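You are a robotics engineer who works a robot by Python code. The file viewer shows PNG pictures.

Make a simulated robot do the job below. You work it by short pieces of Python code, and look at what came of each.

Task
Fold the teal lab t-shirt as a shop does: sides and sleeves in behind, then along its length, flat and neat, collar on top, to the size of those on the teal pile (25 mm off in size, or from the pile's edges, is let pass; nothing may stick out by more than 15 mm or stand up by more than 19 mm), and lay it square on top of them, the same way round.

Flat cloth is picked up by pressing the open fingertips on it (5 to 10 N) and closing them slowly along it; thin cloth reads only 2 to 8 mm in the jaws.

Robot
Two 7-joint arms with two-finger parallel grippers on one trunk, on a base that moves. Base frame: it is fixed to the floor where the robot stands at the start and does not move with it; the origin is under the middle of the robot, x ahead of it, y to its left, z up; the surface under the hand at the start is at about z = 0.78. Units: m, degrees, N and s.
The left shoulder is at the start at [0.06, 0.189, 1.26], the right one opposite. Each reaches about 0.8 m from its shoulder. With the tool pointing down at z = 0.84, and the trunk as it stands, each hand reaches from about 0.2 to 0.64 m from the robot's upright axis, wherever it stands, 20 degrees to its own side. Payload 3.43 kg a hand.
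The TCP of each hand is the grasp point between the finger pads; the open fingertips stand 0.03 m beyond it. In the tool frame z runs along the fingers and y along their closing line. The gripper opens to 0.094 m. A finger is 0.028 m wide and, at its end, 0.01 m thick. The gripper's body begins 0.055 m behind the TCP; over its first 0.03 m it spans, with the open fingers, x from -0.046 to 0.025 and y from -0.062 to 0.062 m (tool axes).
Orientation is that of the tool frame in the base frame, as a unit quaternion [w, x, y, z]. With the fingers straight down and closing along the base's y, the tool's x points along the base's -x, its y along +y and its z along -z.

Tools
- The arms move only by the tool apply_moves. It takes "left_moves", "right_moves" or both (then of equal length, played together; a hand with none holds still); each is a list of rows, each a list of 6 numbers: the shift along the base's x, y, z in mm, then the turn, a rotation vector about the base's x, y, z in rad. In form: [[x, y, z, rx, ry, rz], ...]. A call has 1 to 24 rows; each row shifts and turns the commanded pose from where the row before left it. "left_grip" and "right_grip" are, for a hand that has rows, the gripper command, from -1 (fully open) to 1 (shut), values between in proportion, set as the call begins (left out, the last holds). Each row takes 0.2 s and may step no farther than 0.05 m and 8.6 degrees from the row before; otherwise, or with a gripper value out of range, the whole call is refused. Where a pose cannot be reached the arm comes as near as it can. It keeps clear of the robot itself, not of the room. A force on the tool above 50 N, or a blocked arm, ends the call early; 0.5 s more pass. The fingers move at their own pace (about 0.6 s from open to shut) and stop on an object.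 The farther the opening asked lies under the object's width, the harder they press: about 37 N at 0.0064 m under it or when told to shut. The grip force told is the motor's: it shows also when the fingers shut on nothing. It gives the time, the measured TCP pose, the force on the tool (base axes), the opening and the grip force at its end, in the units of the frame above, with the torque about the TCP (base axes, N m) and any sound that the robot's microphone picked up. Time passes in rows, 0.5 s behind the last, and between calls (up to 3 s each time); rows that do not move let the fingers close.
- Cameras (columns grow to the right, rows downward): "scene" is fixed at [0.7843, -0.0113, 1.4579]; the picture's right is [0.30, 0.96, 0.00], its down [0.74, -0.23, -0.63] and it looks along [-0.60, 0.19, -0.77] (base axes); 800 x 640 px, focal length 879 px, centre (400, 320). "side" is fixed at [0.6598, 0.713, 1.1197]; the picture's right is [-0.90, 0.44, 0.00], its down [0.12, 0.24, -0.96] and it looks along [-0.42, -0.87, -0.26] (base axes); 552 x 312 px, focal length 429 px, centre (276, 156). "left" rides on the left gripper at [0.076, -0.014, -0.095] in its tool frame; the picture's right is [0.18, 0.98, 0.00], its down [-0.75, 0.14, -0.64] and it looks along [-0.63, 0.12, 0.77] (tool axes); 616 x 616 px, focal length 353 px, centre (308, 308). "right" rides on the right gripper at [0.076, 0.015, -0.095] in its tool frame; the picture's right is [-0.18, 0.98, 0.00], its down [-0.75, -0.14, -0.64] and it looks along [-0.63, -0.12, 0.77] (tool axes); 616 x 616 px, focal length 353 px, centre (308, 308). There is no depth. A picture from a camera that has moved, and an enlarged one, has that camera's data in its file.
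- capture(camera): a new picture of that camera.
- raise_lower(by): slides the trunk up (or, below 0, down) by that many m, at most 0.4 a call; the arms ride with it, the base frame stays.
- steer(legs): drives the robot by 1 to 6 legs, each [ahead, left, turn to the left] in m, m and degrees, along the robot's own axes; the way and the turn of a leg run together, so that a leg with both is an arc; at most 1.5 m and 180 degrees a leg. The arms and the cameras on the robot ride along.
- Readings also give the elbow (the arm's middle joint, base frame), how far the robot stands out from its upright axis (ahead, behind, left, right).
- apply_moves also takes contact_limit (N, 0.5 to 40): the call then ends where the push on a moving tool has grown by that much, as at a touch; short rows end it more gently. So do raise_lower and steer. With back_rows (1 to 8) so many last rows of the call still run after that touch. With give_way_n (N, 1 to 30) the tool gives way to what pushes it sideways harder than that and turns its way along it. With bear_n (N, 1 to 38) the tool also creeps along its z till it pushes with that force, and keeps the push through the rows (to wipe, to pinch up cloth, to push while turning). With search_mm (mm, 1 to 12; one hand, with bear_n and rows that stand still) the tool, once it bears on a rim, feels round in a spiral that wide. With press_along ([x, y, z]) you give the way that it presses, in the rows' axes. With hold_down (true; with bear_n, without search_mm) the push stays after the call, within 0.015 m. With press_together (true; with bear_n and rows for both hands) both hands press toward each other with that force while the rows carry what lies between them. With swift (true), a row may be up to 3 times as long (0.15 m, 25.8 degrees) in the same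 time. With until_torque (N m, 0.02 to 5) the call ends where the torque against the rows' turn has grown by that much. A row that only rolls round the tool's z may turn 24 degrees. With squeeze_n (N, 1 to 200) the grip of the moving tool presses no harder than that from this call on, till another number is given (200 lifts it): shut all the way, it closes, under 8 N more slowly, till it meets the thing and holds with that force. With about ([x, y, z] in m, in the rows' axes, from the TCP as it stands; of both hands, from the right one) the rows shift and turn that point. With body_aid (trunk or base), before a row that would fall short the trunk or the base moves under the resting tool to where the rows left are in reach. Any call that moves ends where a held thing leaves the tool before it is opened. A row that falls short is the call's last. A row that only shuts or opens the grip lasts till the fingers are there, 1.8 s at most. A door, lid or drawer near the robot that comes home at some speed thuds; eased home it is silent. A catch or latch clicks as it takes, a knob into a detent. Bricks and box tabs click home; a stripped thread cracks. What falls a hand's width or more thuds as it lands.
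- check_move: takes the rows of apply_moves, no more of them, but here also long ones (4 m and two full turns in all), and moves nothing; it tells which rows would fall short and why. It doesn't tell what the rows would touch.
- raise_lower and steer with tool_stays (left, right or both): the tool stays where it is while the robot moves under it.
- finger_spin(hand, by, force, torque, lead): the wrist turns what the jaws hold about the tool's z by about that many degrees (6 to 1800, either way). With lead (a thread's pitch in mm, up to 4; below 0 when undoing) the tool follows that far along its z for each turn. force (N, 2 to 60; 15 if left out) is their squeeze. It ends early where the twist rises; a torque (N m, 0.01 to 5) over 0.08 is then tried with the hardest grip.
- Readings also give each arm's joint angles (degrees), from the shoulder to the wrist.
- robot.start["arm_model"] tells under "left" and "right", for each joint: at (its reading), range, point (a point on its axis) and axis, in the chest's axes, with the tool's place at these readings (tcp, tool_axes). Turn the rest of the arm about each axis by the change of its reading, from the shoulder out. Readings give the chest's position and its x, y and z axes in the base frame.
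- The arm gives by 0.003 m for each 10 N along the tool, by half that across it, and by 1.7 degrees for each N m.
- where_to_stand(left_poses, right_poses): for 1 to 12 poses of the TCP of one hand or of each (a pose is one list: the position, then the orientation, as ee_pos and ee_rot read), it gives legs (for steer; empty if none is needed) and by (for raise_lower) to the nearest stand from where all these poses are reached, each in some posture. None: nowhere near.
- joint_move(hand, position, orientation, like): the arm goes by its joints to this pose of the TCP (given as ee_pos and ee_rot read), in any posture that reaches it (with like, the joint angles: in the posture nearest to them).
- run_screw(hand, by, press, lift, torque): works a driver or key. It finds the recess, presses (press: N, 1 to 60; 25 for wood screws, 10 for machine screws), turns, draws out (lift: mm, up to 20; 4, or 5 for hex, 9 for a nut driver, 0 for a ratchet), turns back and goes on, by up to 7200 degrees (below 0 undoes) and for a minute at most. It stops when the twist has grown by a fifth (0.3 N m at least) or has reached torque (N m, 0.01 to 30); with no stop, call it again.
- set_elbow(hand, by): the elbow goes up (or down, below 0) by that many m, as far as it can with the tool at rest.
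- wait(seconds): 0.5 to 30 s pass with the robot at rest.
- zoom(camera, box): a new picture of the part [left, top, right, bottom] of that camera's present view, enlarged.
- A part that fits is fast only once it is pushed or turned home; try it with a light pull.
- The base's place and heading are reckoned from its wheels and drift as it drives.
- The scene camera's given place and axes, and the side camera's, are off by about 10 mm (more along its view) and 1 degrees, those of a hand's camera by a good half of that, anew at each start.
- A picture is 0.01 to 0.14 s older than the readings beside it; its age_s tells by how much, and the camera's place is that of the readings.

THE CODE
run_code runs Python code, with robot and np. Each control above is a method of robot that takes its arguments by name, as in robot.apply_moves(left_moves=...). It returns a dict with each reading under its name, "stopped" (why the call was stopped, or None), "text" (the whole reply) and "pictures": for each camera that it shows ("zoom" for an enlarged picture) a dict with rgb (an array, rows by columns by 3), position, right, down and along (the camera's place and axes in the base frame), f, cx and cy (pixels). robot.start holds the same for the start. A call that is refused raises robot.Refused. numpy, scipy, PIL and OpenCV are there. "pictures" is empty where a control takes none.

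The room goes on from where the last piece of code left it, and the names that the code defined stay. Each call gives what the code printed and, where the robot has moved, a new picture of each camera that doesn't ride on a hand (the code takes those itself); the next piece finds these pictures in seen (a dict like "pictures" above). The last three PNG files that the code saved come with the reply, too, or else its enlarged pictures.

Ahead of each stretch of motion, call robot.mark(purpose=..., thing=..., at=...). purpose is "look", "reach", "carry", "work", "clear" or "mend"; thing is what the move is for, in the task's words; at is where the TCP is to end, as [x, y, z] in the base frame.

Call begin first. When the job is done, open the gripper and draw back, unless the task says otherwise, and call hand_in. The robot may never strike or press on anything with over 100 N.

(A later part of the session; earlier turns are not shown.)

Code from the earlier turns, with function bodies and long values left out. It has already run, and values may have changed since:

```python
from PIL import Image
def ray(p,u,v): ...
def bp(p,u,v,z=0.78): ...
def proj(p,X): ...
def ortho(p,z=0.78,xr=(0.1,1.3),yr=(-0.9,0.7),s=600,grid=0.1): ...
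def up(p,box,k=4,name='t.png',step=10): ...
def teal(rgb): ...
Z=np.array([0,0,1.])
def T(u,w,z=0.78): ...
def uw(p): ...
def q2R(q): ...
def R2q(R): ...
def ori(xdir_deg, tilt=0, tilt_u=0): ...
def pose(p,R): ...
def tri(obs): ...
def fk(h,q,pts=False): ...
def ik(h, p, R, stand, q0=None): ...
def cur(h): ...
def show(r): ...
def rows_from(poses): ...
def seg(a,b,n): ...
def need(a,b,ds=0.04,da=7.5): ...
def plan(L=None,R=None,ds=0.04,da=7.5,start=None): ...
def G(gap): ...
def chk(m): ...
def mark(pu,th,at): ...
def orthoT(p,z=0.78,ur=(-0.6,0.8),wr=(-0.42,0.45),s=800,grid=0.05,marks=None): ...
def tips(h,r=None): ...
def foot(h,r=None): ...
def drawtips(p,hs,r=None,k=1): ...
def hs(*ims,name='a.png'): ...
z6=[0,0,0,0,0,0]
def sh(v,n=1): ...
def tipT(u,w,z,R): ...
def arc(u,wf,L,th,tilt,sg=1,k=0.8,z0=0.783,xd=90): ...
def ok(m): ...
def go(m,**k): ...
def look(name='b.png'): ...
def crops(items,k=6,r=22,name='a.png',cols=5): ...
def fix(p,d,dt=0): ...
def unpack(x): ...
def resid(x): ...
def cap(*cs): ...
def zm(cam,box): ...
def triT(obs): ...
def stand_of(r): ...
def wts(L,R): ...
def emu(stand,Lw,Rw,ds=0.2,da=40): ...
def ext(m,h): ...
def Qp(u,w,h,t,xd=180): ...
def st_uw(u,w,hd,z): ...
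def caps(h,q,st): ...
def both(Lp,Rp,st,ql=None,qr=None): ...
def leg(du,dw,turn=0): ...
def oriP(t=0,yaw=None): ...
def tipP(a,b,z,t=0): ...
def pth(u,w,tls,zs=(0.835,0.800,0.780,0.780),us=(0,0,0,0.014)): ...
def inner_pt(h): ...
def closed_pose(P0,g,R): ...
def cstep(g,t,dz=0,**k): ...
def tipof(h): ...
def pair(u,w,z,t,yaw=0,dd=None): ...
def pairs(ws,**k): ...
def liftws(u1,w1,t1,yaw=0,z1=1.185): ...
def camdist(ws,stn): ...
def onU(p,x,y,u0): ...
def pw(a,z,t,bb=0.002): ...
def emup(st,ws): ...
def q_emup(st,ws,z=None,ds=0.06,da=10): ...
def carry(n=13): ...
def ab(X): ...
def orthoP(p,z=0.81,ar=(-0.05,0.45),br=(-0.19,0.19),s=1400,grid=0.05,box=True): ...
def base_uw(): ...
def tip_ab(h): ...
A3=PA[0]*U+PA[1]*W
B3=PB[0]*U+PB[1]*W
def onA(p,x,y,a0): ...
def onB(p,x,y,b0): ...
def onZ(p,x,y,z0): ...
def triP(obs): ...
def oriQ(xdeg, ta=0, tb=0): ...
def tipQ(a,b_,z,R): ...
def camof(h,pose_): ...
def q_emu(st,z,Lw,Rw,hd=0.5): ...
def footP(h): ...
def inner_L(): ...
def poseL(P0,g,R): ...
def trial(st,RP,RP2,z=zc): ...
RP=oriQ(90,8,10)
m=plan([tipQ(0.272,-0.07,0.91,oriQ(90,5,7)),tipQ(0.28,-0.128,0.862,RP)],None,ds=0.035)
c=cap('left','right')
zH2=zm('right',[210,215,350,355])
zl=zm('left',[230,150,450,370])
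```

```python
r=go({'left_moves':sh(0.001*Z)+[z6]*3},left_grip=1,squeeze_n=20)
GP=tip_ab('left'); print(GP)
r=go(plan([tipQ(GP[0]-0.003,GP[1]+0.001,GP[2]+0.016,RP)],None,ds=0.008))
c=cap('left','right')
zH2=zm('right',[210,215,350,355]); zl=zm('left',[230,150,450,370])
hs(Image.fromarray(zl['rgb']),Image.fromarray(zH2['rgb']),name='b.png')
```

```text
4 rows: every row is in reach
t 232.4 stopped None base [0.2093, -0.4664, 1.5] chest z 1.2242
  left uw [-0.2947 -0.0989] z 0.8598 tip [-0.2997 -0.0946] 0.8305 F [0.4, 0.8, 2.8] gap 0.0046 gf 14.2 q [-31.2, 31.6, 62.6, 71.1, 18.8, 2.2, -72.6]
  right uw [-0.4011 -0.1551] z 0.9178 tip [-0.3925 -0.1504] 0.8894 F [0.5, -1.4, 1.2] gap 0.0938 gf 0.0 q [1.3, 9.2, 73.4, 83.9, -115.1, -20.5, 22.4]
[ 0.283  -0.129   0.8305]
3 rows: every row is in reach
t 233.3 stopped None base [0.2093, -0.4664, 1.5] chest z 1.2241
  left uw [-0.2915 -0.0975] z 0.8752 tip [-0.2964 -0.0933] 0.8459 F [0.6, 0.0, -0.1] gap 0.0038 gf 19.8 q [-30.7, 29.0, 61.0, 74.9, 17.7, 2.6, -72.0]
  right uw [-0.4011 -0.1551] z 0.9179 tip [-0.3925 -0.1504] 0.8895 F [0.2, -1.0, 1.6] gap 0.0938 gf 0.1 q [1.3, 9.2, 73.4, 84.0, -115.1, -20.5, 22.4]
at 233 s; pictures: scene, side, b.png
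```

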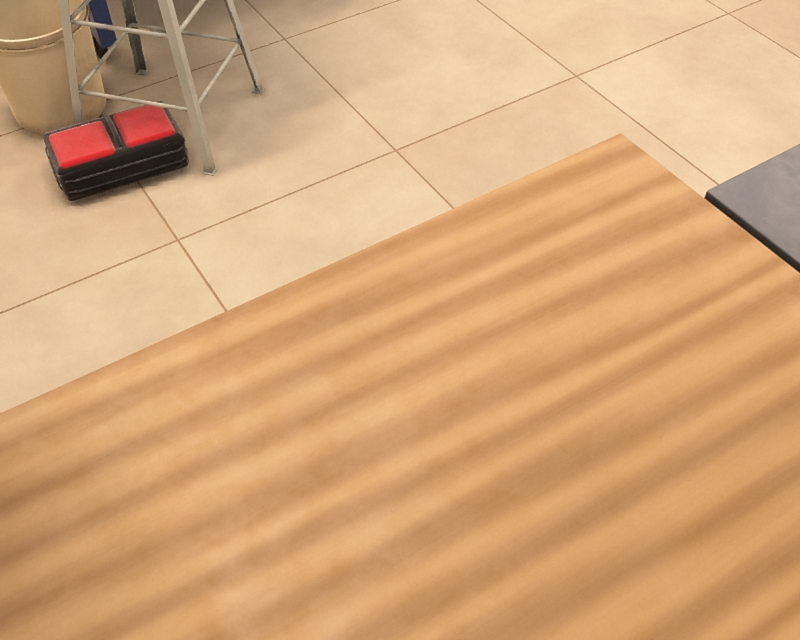

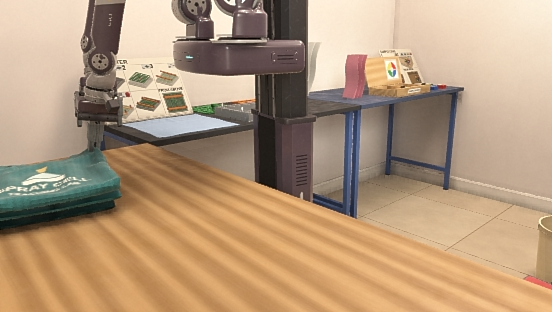

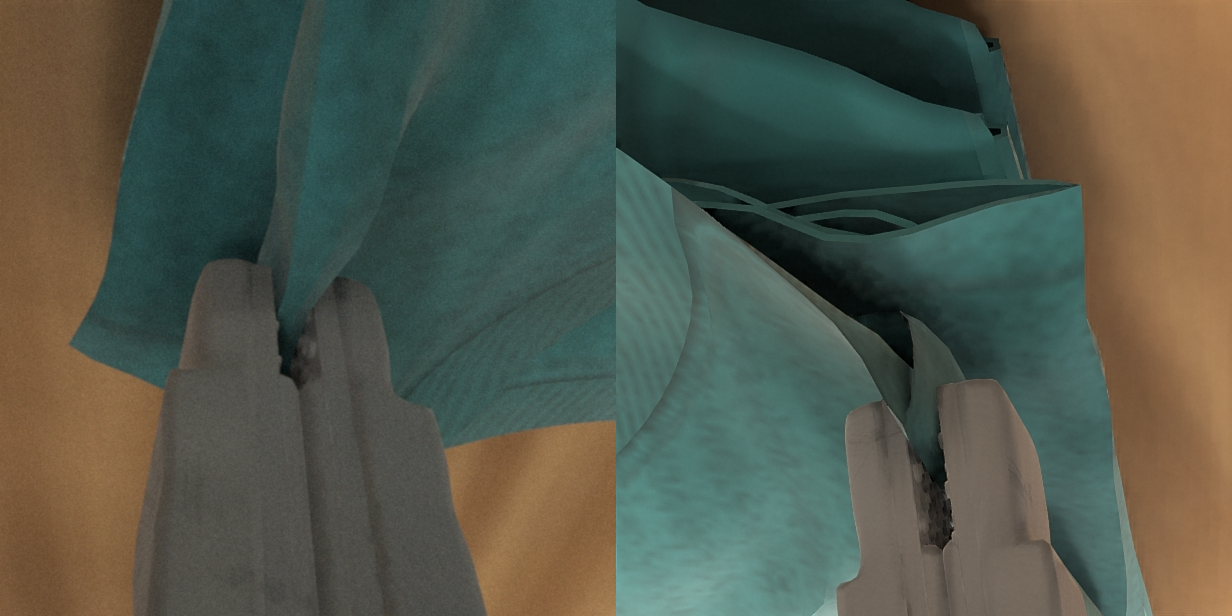

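```python
RP2=oriQ(90,16,10); RR=oriQ(270,-18,6)
Lw=[tipQ(0.271,-0.121,0.866,oriQ(90,10,10)),tipQ(0.25,-0.106,0.883,oriQ(90,13,10)),tipQ(0.22,-0.086,0.888,RP2)]
Rw=[tipQ(0.378,-0.152,0.885,RR),tipQ(0.368,-0.138,0.878,RR),tipQ(0.352,-0.125,0.868,RR)]
m=plan(Lw,Rw,ds=0.014)
r=go(m,right_grip=G(0.012))
c=look()
print(tip_ab('left'),tip_ab('right'))
zH2=zm('right',[160,110,460,410])
hs(Image.fromarray(zH2['rgb']),orthoP(c['right'],z=0.822,ar=(0.2,0.38),br=(-0.18,0.0),s=3400,grid=0.02),name='a.png')
```

```text
8 rows: every row is in reach
t 235.5 stopped None base [0.2093, -0.4664, 1.5] chest z 1.2239
  left uw [-0.2359 -0.0445] z 0.9165 tip [-0.2446 -0.0407] 0.8881 F [0.2, -0.1, 0.1] gap 0.0038 gf 19.4 q [-13.9, 8.8, 84.8, 59.2, 43.2, 16.6, -110.7]
  right uw [-0.3766 -0.1075] z 0.8963 tip [-0.3681 -0.1028] 0.8679 F [0.0, -1.0, 1.2] gap 0.0123 gf 0.1 q [-5.2, 21.9, 66.0, 76.6, -115.4, -19.7, 29.4]
[ 0.2192 -0.0857  0.8881] [ 0.3518 -0.125   0.8679]
at 236 s; pictures: scene, side, b.png, a.png
```

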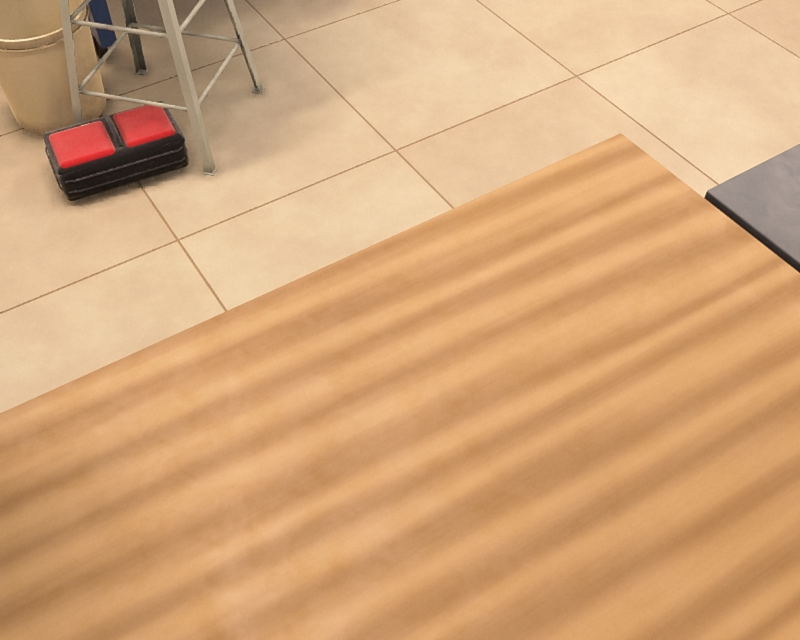

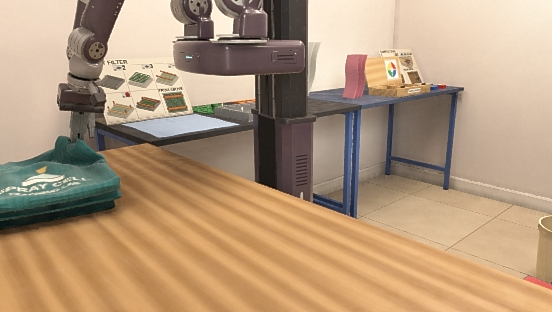

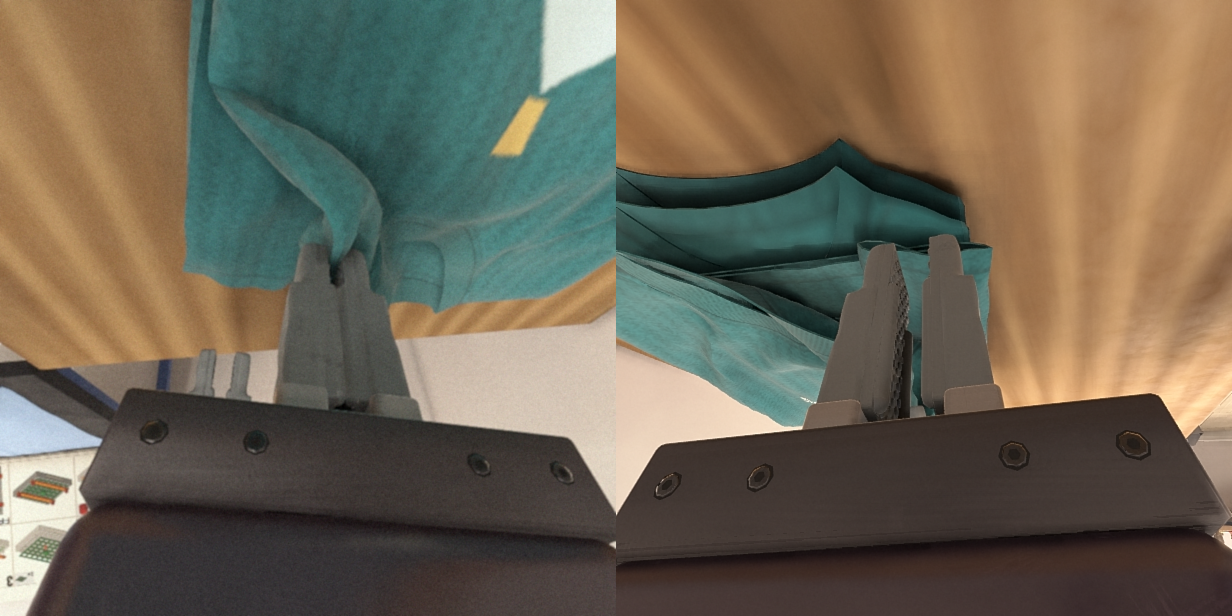

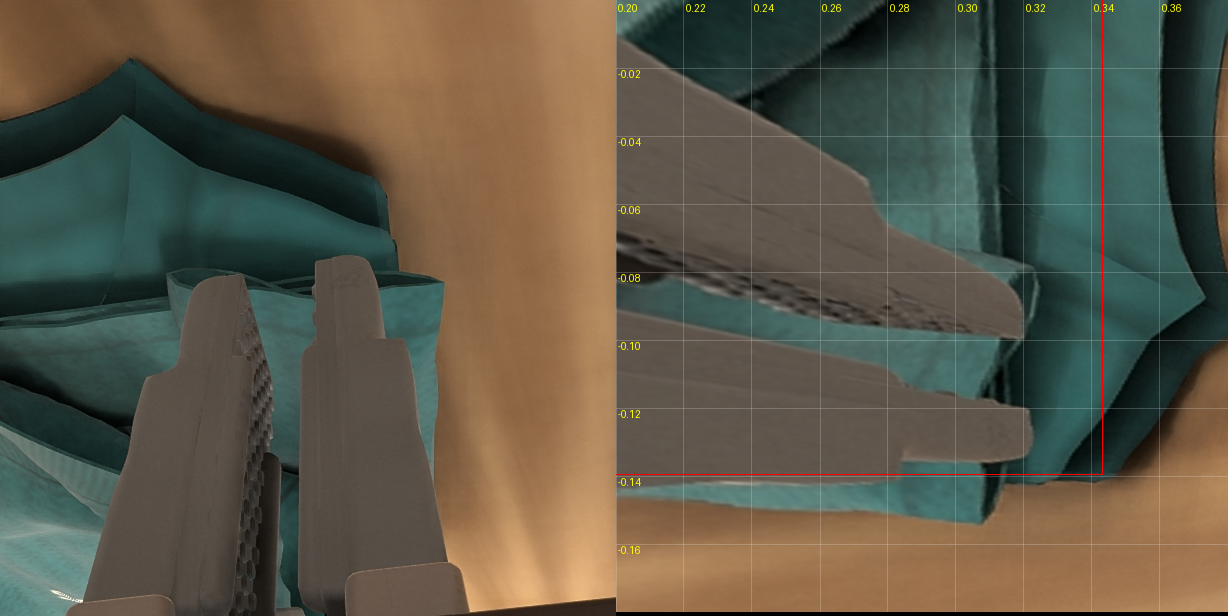

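```python
RR2=oriQ(270,-15,1)
Rw=[tipQ(0.31,-0.108,0.845,RR2),tipQ(0.287,-0.103,0.832,RR2)]
r=go(plan(None,Rw,ds=0.025))
r=go(plan(None,[tipQ(0.286,-0.103,0.814,RR2)],ds=0.005),contact_limit=1.5)
print(tip_ab('right'))
c=cap('left','right')
zH2=zm('right',[160,110,460,410]); zl=zm('left',[150,150,450,450])
hs(Image.fromarray(zl['rgb']),Image.fromarray(zH2['rgb']),name='b.png')
```

```text
5 rows: every row is in reach
t 237.2 stopped None base [0.2093, -0.4664, 1.5] chest z 1.2239
  left uw [-0.2358 -0.0444] z 0.9166 tip [-0.2448 -0.0407] 0.8882 F [0.2, -0.2, -0.1] gap 0.0038 gf 19.4 q [-13.7, 8.7, 85.3, 58.6, 43.7, 17.3, -111.3]
  right uw [-0.3149 -0.0709] z 0.8605 tip [-0.3073 -0.069 ] 0.8315 F [0.0, -1.0, 0.8] gap 0.0123 gf 0.1 q [-16.8, 43.5, 44.4, 76.3, -127.3, -18.4, 52.1]
4 rows: every row is in reach
t 238.3 stopped stopped in row 3 (right hand): the force on the tool changed by as much as was asked; the commanded pose now lies on the row's line, as far along as the tool got base [0.2093, -0.4664, 1.5] chest z 1.2238
  left uw [-0.2361 -0.0442] z 0.9165 tip [-0.245  -0.0406] 0.8881 F [0.3, -0.1, -0.1] gap 0.0038 gf 19.6 q [-13.7, 8.7, 85.2, 58.6, 43.7, 17.3, -111.3]
  right uw [-0.3154 -0.0714] z 0.8566 tip [-0.3077 -0.0695] 0.8277 F [0.2, -1.5, 2.6] gap 0.0123 gf 0.1 q [-16.7, 44.1, 44.7, 75.6, -126.6, -18.2, 51.3]
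[ 0.2864 -0.1029  0.8277]
at 238 s; pictures: scene, side, b.png
```

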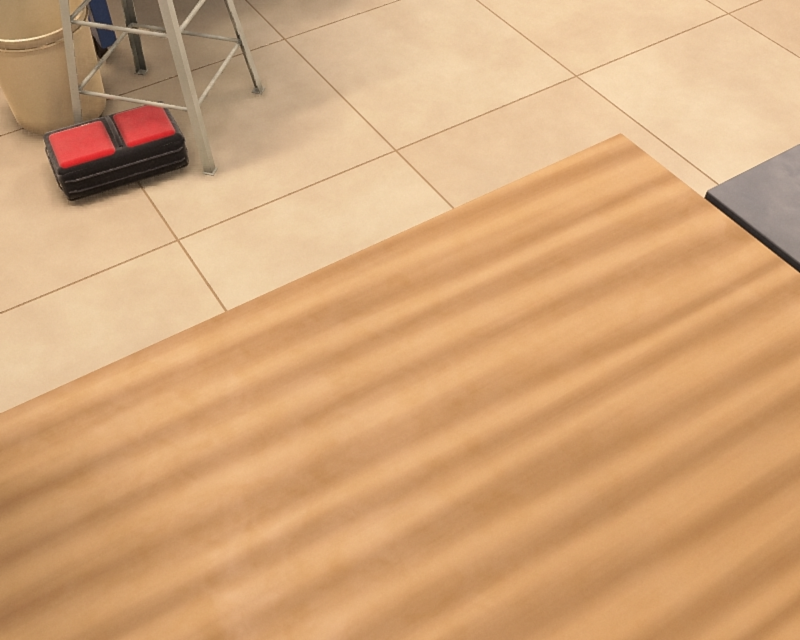

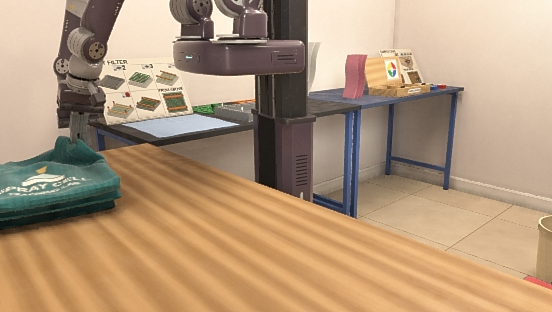

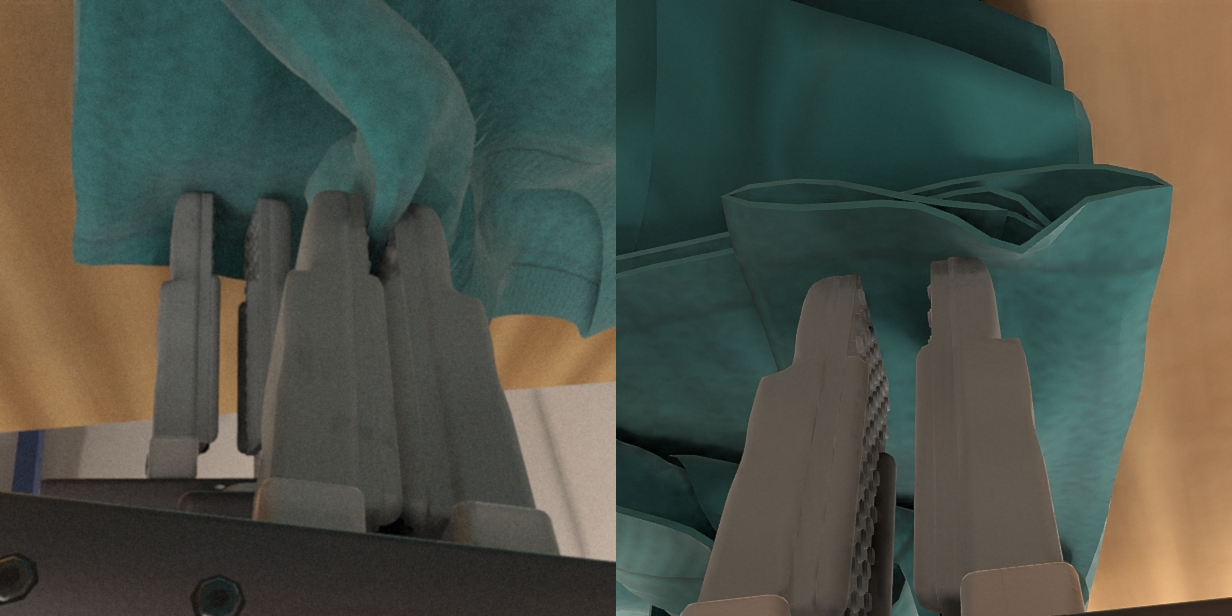

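```python
r=go({'right_moves':sh(0.015*B3-0.002*A3+0.0002*Z,4)})
print(tip_ab('right'))
c=cap('left','right')
zH2=zm('right',[160,110,460,410]); zl=zm('left',[150,150,450,450])
hs(Image.fromarray(zl['rgb']),Image.fromarray(zH2['rgb']),name='b.png')
hs(orthoP(c['left'],z=0.824,ar=(0.12,0.36),br=(-0.18,-0.02),s=2600,grid=0.02),orthoP(c['right'],z=0.824,ar=(0.12,0.36),br=(-0.18,-0.02),s=2600,grid=0.02),name='a.png')
```

```text
4 rows: every row is in reach
t 239.4 stopped None base [0.2093, -0.4664, 1.5] chest z 1.2239
  left uw [-0.236  -0.0444] z 0.9166 tip [-0.245  -0.0408] 0.8882 F [0.4, 0.0, 0.1] gap 0.0038 gf 19.8 q [-13.7, 8.7, 85.3, 58.6, 43.7, 17.3, -111.3]
  right uw [-0.3159 -0.0566] z 0.857 tip [-0.3083 -0.0547] 0.8281 F [-0.1, -1.0, 1.1] gap 0.0123 gf 0.5 q [-16.5, 47.5, 39.9, 75.2, -130.7, -19.4, 55.5]
[ 0.2844 -0.0882  0.8281]
at 239 s; pictures: scene, side, b.png, a.png
```

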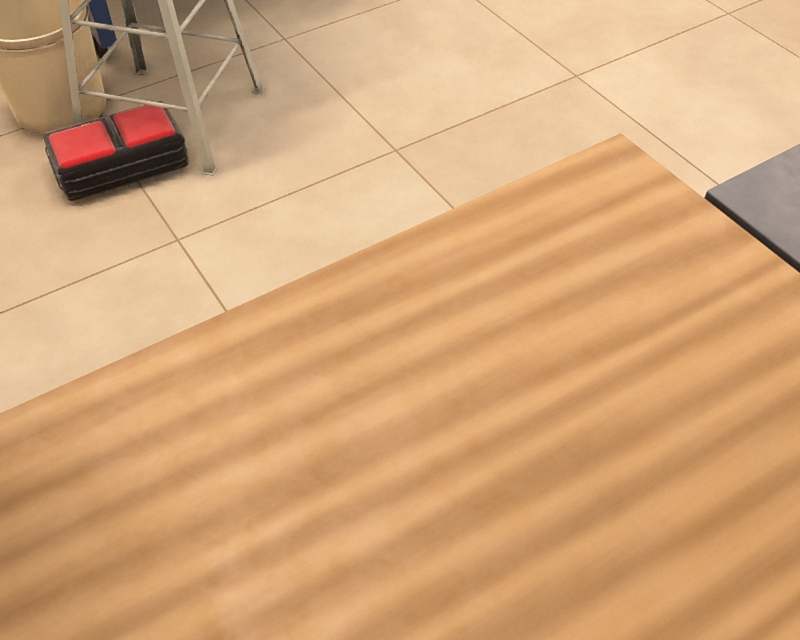

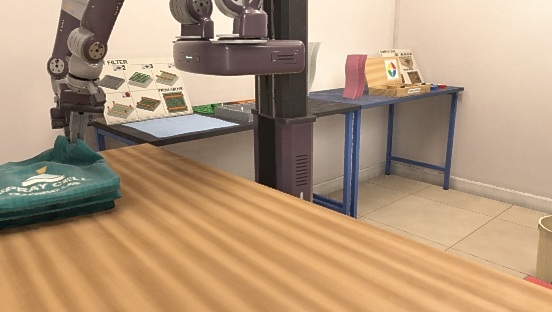

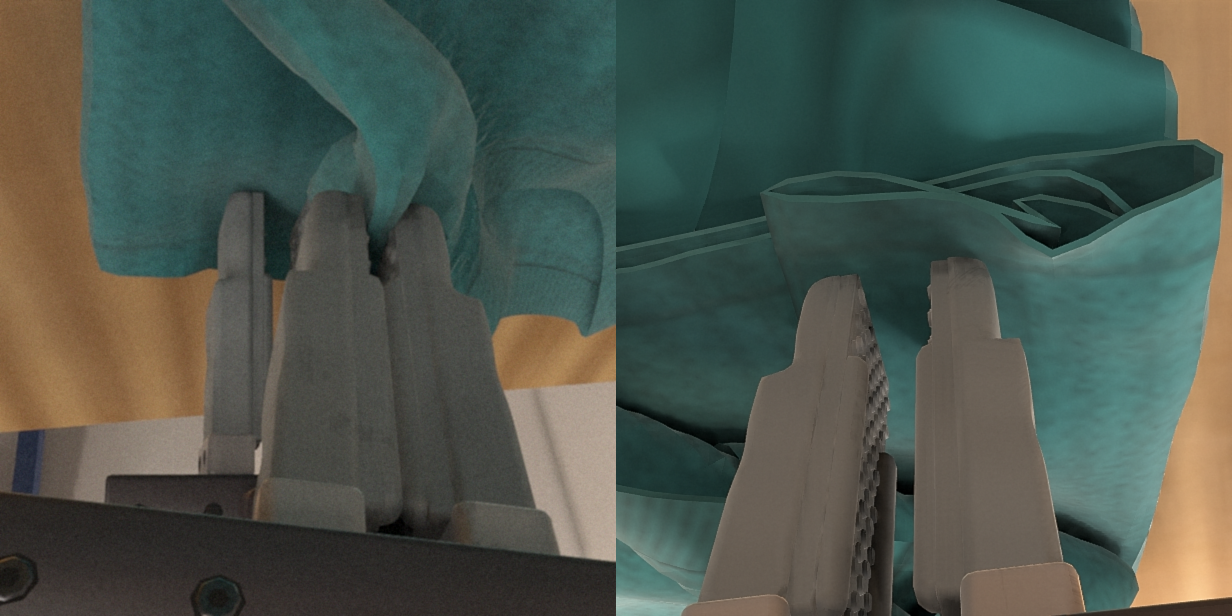

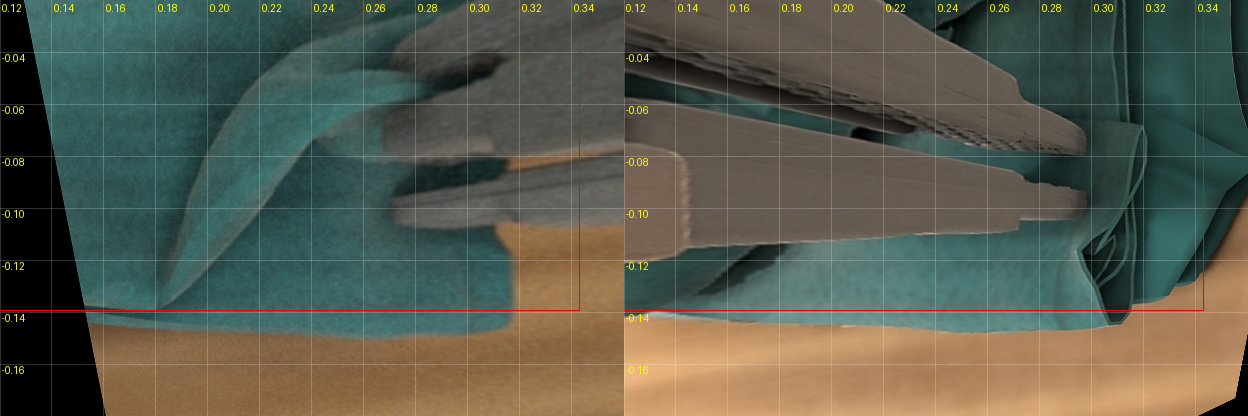

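```python
r=go({'right_moves':sh(-0.008*Z,4)},contact_limit=1.5)
print(tip_ab('right'))
r=go({'right_moves':sh(0.014*B3-0.002*A3,4)})
print(tip_ab('right'))
c=cap('left','right')
zH2=zm('right',[180,110,480,410]); zl=zm('left',[150,150,450,450])
hs(Image.fromarray(zl['rgb']),Image.fromarray(zH2['rgb']),name='b.png')
hs(orthoP(c['left'],z=0.824,ar=(0.12,0.36),br=(-0.18,-0.02),s=2600,grid=0.02),orthoP(c['right'],z=0.824,ar=(0.12,0.36),br=(-0.18,-0.02),s=2600,grid=0.02),name='a.png')
```

```text
4 rows: every row is in reach
t 240.4 stopped stopped in row 3 (right hand): the force on the tool changed by as much as was asked; the commanded pose now lies on the row's line, as far along as the tool got base [0.2093, -0.4664, 1.5] chest z 1.2239
  left uw [-0.2359 -0.0444] z 0.9166 tip [-0.2449 -0.0407] 0.8882 F [0.3, 0.1, 0.1] gap 0.0038 gf 19.4 q [-13.7, 8.7, 85.3, 58.6, 43.7, 17.3, -111.3]
  right uw [-0.3158 -0.0563] z 0.8557 tip [-0.3082 -0.0544] 0.8267 F [0.2, -0.8, 2.4] gap 0.0123 gf 0.1 q [-16.5, 47.8, 40.1, 74.9, -130.4, -19.3, 55.1]
[ 0.2843 -0.088   0.8267]
4 rows: every row is in reach
t 241.7 stopped None base [0.2093, -0.4664, 1.5] chest z 1.2239
  left uw [-0.236  -0.0445] z 0.9166 tip [-0.245  -0.0409] 0.8882 F [0.2, 0.1, 0.0] gap 0.0038 gf 19.4 q [-13.7, 8.7, 85.3, 58.6, 43.7, 17.3, -111.3]
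  right uw [-0.3166 -0.0419] z 0.8557 tip [-0.3089 -0.04  ] 0.8268 F [-0.7, -0.9, 1.7] gap 0.0123 gf 0.1 q [-16.3, 51.0, 35.8, 74.1, -134.5, -20.7, 59.3]
[ 0.2824 -0.0737  0.8268]
at 242 s; pictures: scene, side, b.png, a.png
```

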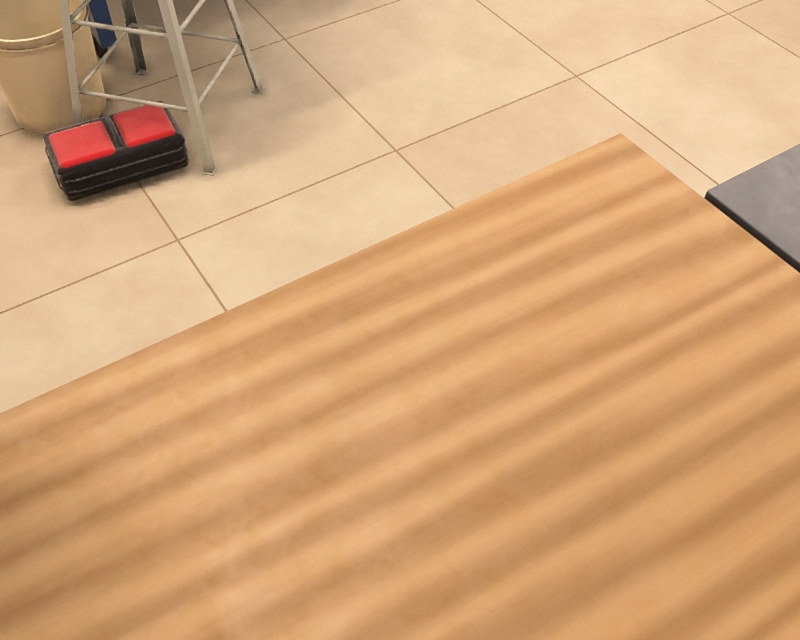

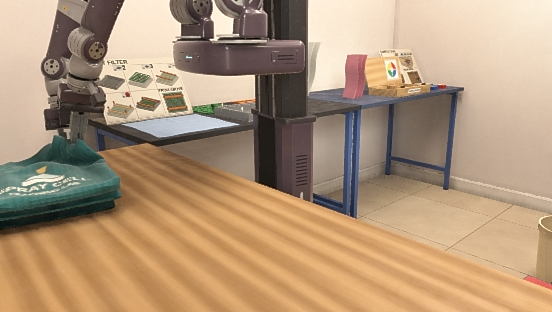

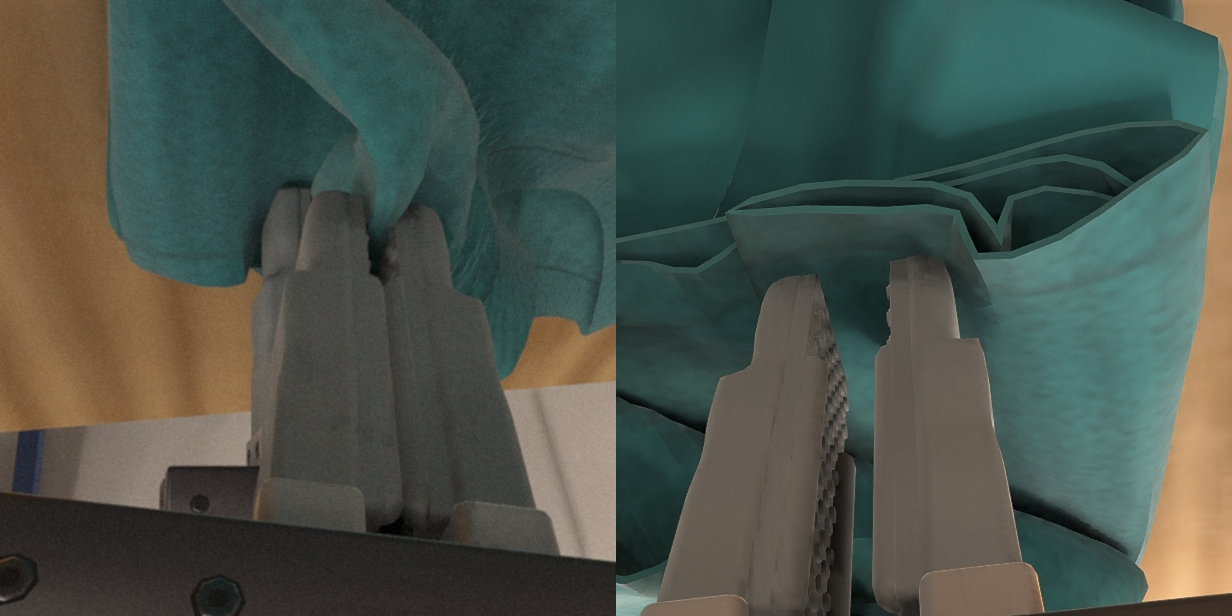

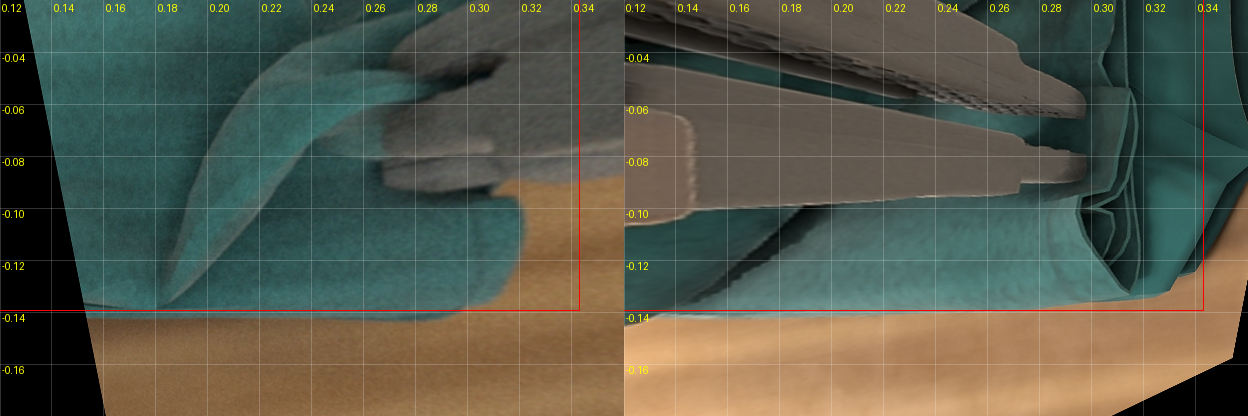

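```python
t0=tip_ab('right')
r=go(plan(None,[tipQ(t0[0]+0.002,t0[1],0.842,RR2),tipQ(0.315,-0.085,0.86,RR2),tipQ(0.36,-0.12,0.865,oriQ(270,-22,4))],ds=0.018),right_grip=G(0.012))
r=go({'right_moves':[z6]},right_grip=G(0.012)) if False else r
c=cap('left','right')
zH2=zm('right',[160,130,420,390]); zl=zm('left',[150,100,450,400])
hs(Image.fromarray(zl['rgb']),Image.fromarray(zH2['rgb']),name='b.png')
hs(orthoP(c['left'],z=0.824,ar=(0.12,0.36),br=(-0.18,-0.02),s=2600,grid=0.02),orthoP(c['right'],z=0.824,ar=(0.12,0.36),br=(-0.18,-0.02),s=2600,grid=0.02),name='a.png')
zS=zm('side',[40,120,135,200]); Image.fromarray(zS['rgb']).resize((1104,624),Image.BICUBIC).save('c.png')
```

```text
8 rows: every row is in reach
t 243.9 stopped None base [0.2093, -0.4664, 1.5] chest z 1.2241
  left uw [-0.2365 -0.0447] z 0.9168 tip [-0.2454 -0.041 ] 0.8884 F [0.3, 0.0, -0.1] gap 0.0038 gf 19.9 q [-13.7, 8.7, 85.2, 58.6, 43.7, 17.3, -111.2]
  right uw [-0.3876 -0.1034] z 0.8926 tip [-0.3771 -0.0994] 0.8648 F [0.0, -1.3, 1.8] gap 0.0123 gf 0.0 q [-1.3, 29.3, 57.3, 79.2, -115.2, -24.2, 25.4]
at 244 s; pictures: scene, side, b.png, a.png, c.png
```

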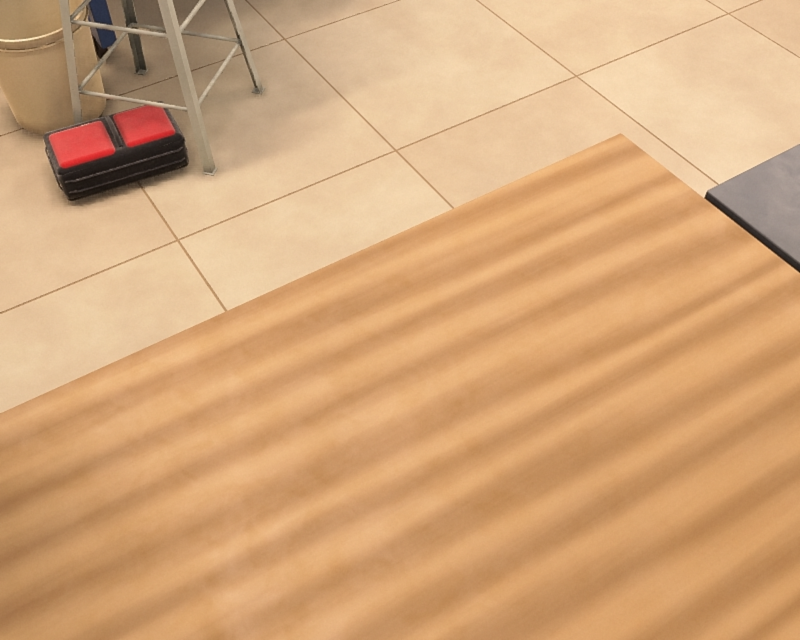

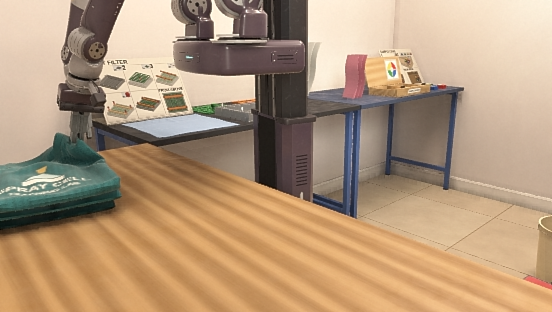

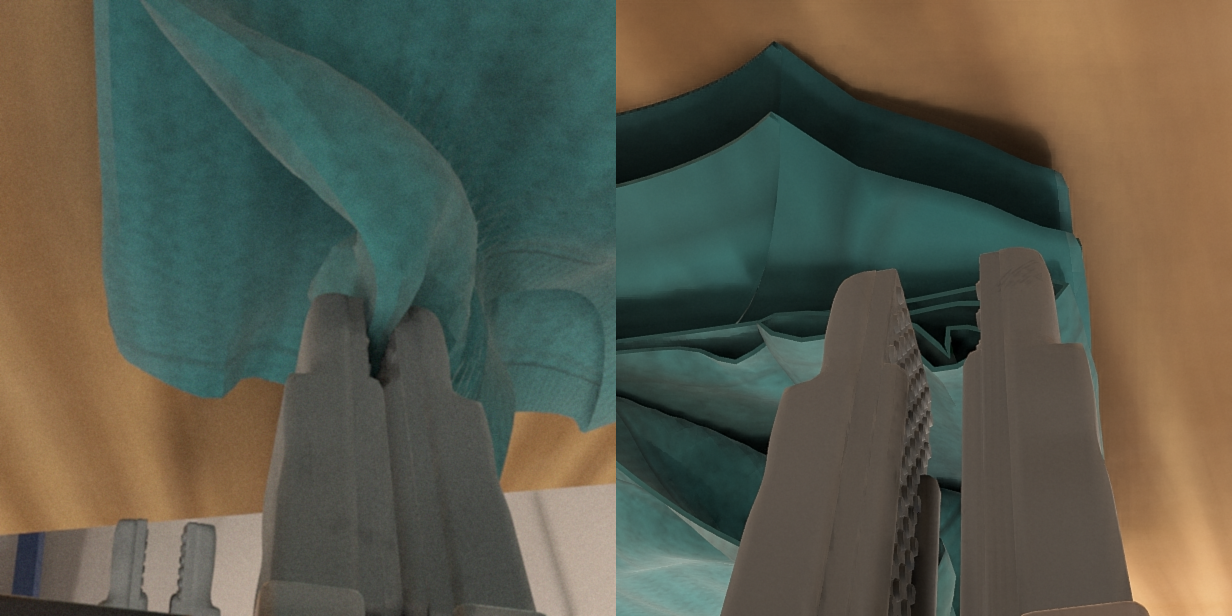

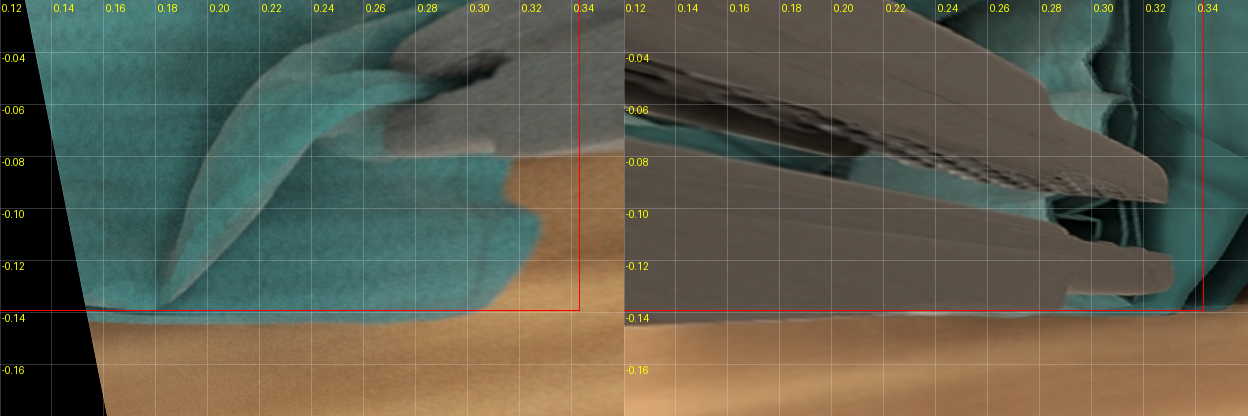

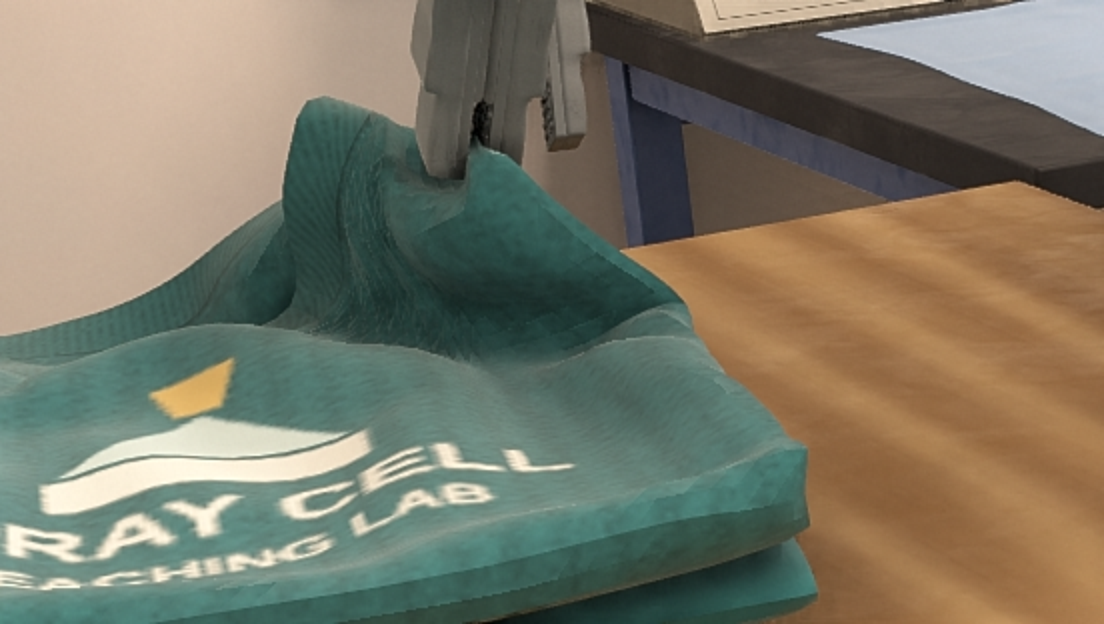

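```python
print(triP([(zl,222,397),(zH2,335,366)]))
RR3=oriQ(270,-11,0)
mark('mend','teal lab t-shirt',tipQ(0.294,-0.108,0.826,RR3)[0])
r=go(plan(None,[tipQ(0.315,-0.104,0.862,oriQ(270,-15,1)),tipQ(0.294,-0.101,0.848,RR3)],ds=0.025),right_grip=G(0.002))
r=go(plan(None,[tipQ(0.294,-0.108,0.828,RR3),tipQ(0.294,-0.109,0.818,RR3)],ds=0.006),contact_limit=3)
print(tip_ab('right'))
c=cap('left','right')
zH2=zm('right',[180,130,440,390]); zl=zm('left',[150,100,450,400])
hs(Image.fromarray(zl['rgb']),Image.fromarray(zH2['rgb']),name='b.png')
```

```text
(array([ 0.3064, -0.1061,  0.8382]), [0.0005, 0.0005])
5 rows: every row is in reach
t 245.3 stopped None base [0.2093, -0.4664, 1.5] chest z 1.2238
  left uw [-0.2357 -0.0444] z 0.9166 tip [-0.2447 -0.0407] 0.8882 F [0.1, -0.1, -0.2] gap 0.0038 gf 19.6 q [-13.7, 8.7, 85.3, 58.6, 43.8, 17.3, -111.3]
  right uw [-0.3206 -0.0695] z 0.8772 tip [-0.3149 -0.0686] 0.8477 F [0.1, -0.4, 0.6] gap 0.0028 gf 0.0 q [-17.9, 47.3, 30.6, 86.7, -139.4, -16.6, 64.7]
6 rows: every row is in reach
t 247.1 stopped stopped in row 6 (right hand): the force on the tool changed by as much as was asked; the commanded pose now lies on the row's line, as far along as the tool got base [0.2093, -0.4664, 1.5] chest z 1.2238
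  left uw [-0.2358 -0.0445] z 0.9166 tip [-0.2448 -0.0408] 0.8882 F [0.2, -0.2, -0.3] gap 0.0038 gf 19.1 q [-13.7, 8.7, 85.2, 58.6, 43.7, 17.3, -111.3]
  right uw [-0.3199 -0.0774] z 0.8562 tip [-0.3143 -0.0765] 0.8267 F [0.6, -0.3, 3.8] gap 0.0018 gf 0.2 q [-18.1, 48.8, 34.1, 83.8, -134.6, -15.0, 59.4]
[ 0.2942 -0.1086  0.8267]
at 247 s; pictures: scene, side, b.png
```

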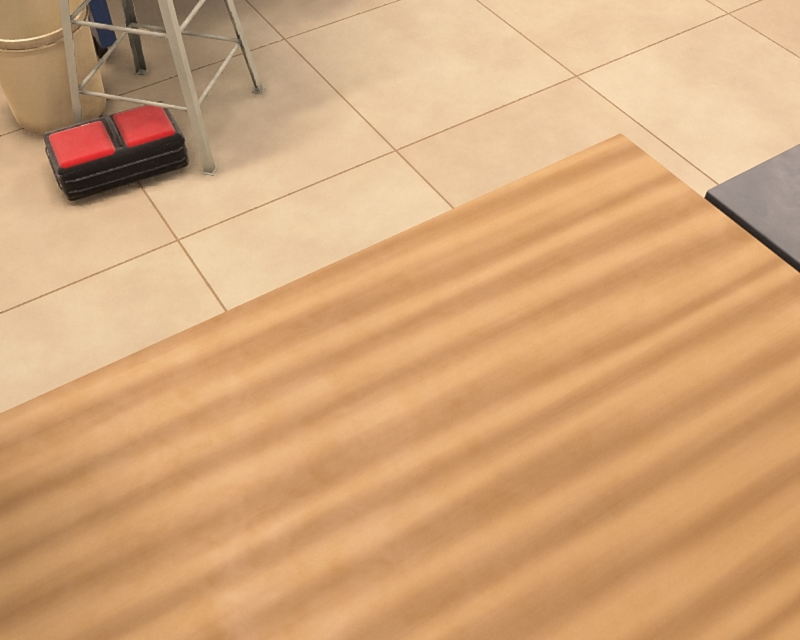

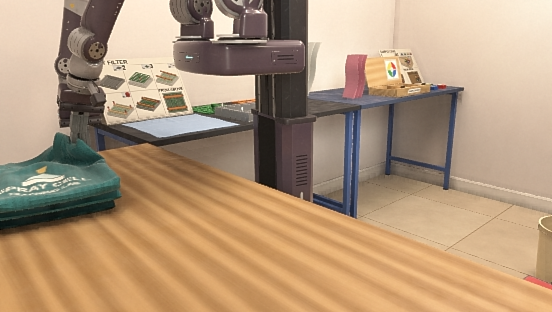

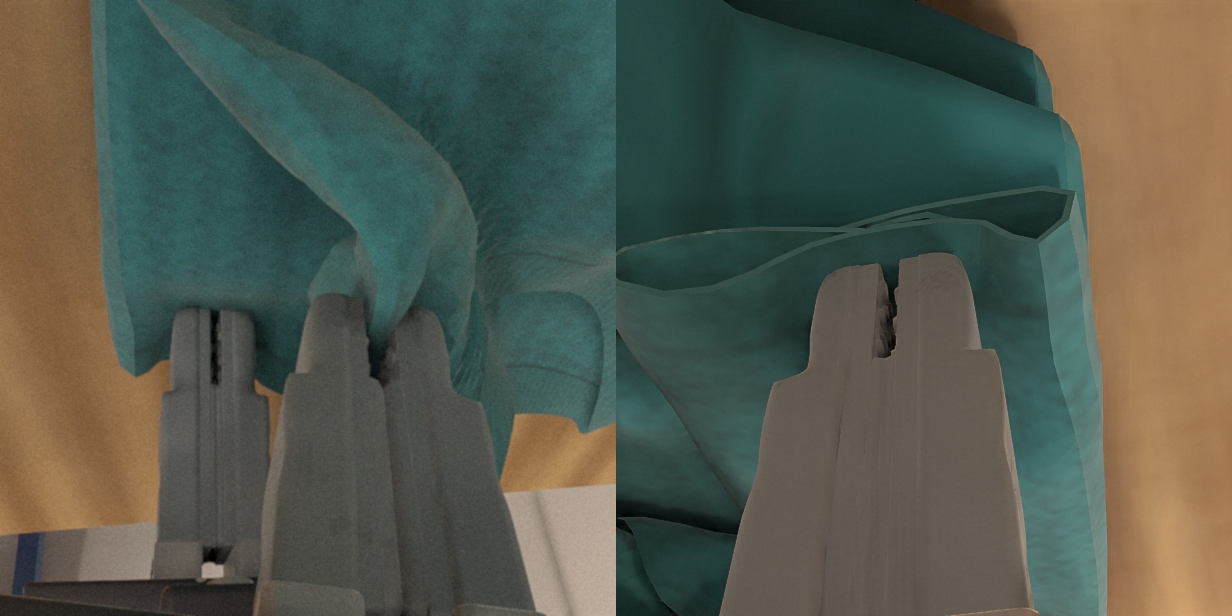

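```python
mark('clear','teal lab t-shirt',tipQ(0.385,-0.12,0.875,oriQ(270,-22,4))[0])
r=go(plan(None,[tipQ(0.297,-0.1086,0.848,RR3),tipQ(0.335,-0.112,0.868,oriQ(270,-16,2))],ds=0.02))
r=go(plan(None,[tipQ(0.385,-0.12,0.875,oriQ(270,-22,4))],ds=0.02),right_grip=-1)
c=cap('left','right')
zH2=zm('right',[170,150,420,400]); zl=zm('left',[150,100,450,400])
hs(Image.fromarray(zl['rgb']),Image.fromarray(zH2['rgb']),name='b.png')
hs(orthoP(c['left'],z=0.824,ar=(0.12,0.36),br=(-0.18,-0.02),s=2600,grid=0.02),orthoP(c['right'],z=0.824,ar=(0.12,0.36),br=(-0.18,-0.02),s=2600,grid=0.02),name='a.png')
```

```text
5 rows: every row is in reach
t 248.5 stopped None base [0.2093, -0.4664, 1.5] chest z 1.2239
  left uw [-0.2362 -0.0447] z 0.9167 tip [-0.2451 -0.041 ] 0.8883 F [0.3, -0.2, -0.2] gap 0.0038 gf 19.7 q [-13.7, 8.7, 85.2, 58.6, 43.7, 17.3, -111.2]
  right uw [-0.362  -0.0894] z 0.8961 tip [-0.3541 -0.0867] 0.8673 F [0.6, -1.2, 1.3] gap 0.0021 gf 0.1 q [-9.0, 34.9, 45.4, 85.2, -123.2, -19.0, 40.0]
3 rows: every row is in reach
t 249.6 stopped None base [0.2093, -0.4664, 1.5] chest z 1.2239
  left uw [-0.2362 -0.0446] z 0.9167 tip [-0.2452 -0.0409] 0.8883 F [0.2, -0.1, -0.1] gap 0.0038 gf 19.5 q [-13.7, 8.7, 85.2, 58.6, 43.7, 17.3, -111.2]
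  right uw [-0.412  -0.1089] z 0.9034 tip [-0.4014 -0.1047] 0.8756 F [0.3, -0.9, 1.4] gap 0.0941 gf 0.0 q [3.1, 29.5, 53.3, 83.3, -117.5, -25.3, 24.0]
at 250 s; pictures: scene, side, b.png, a.png
```

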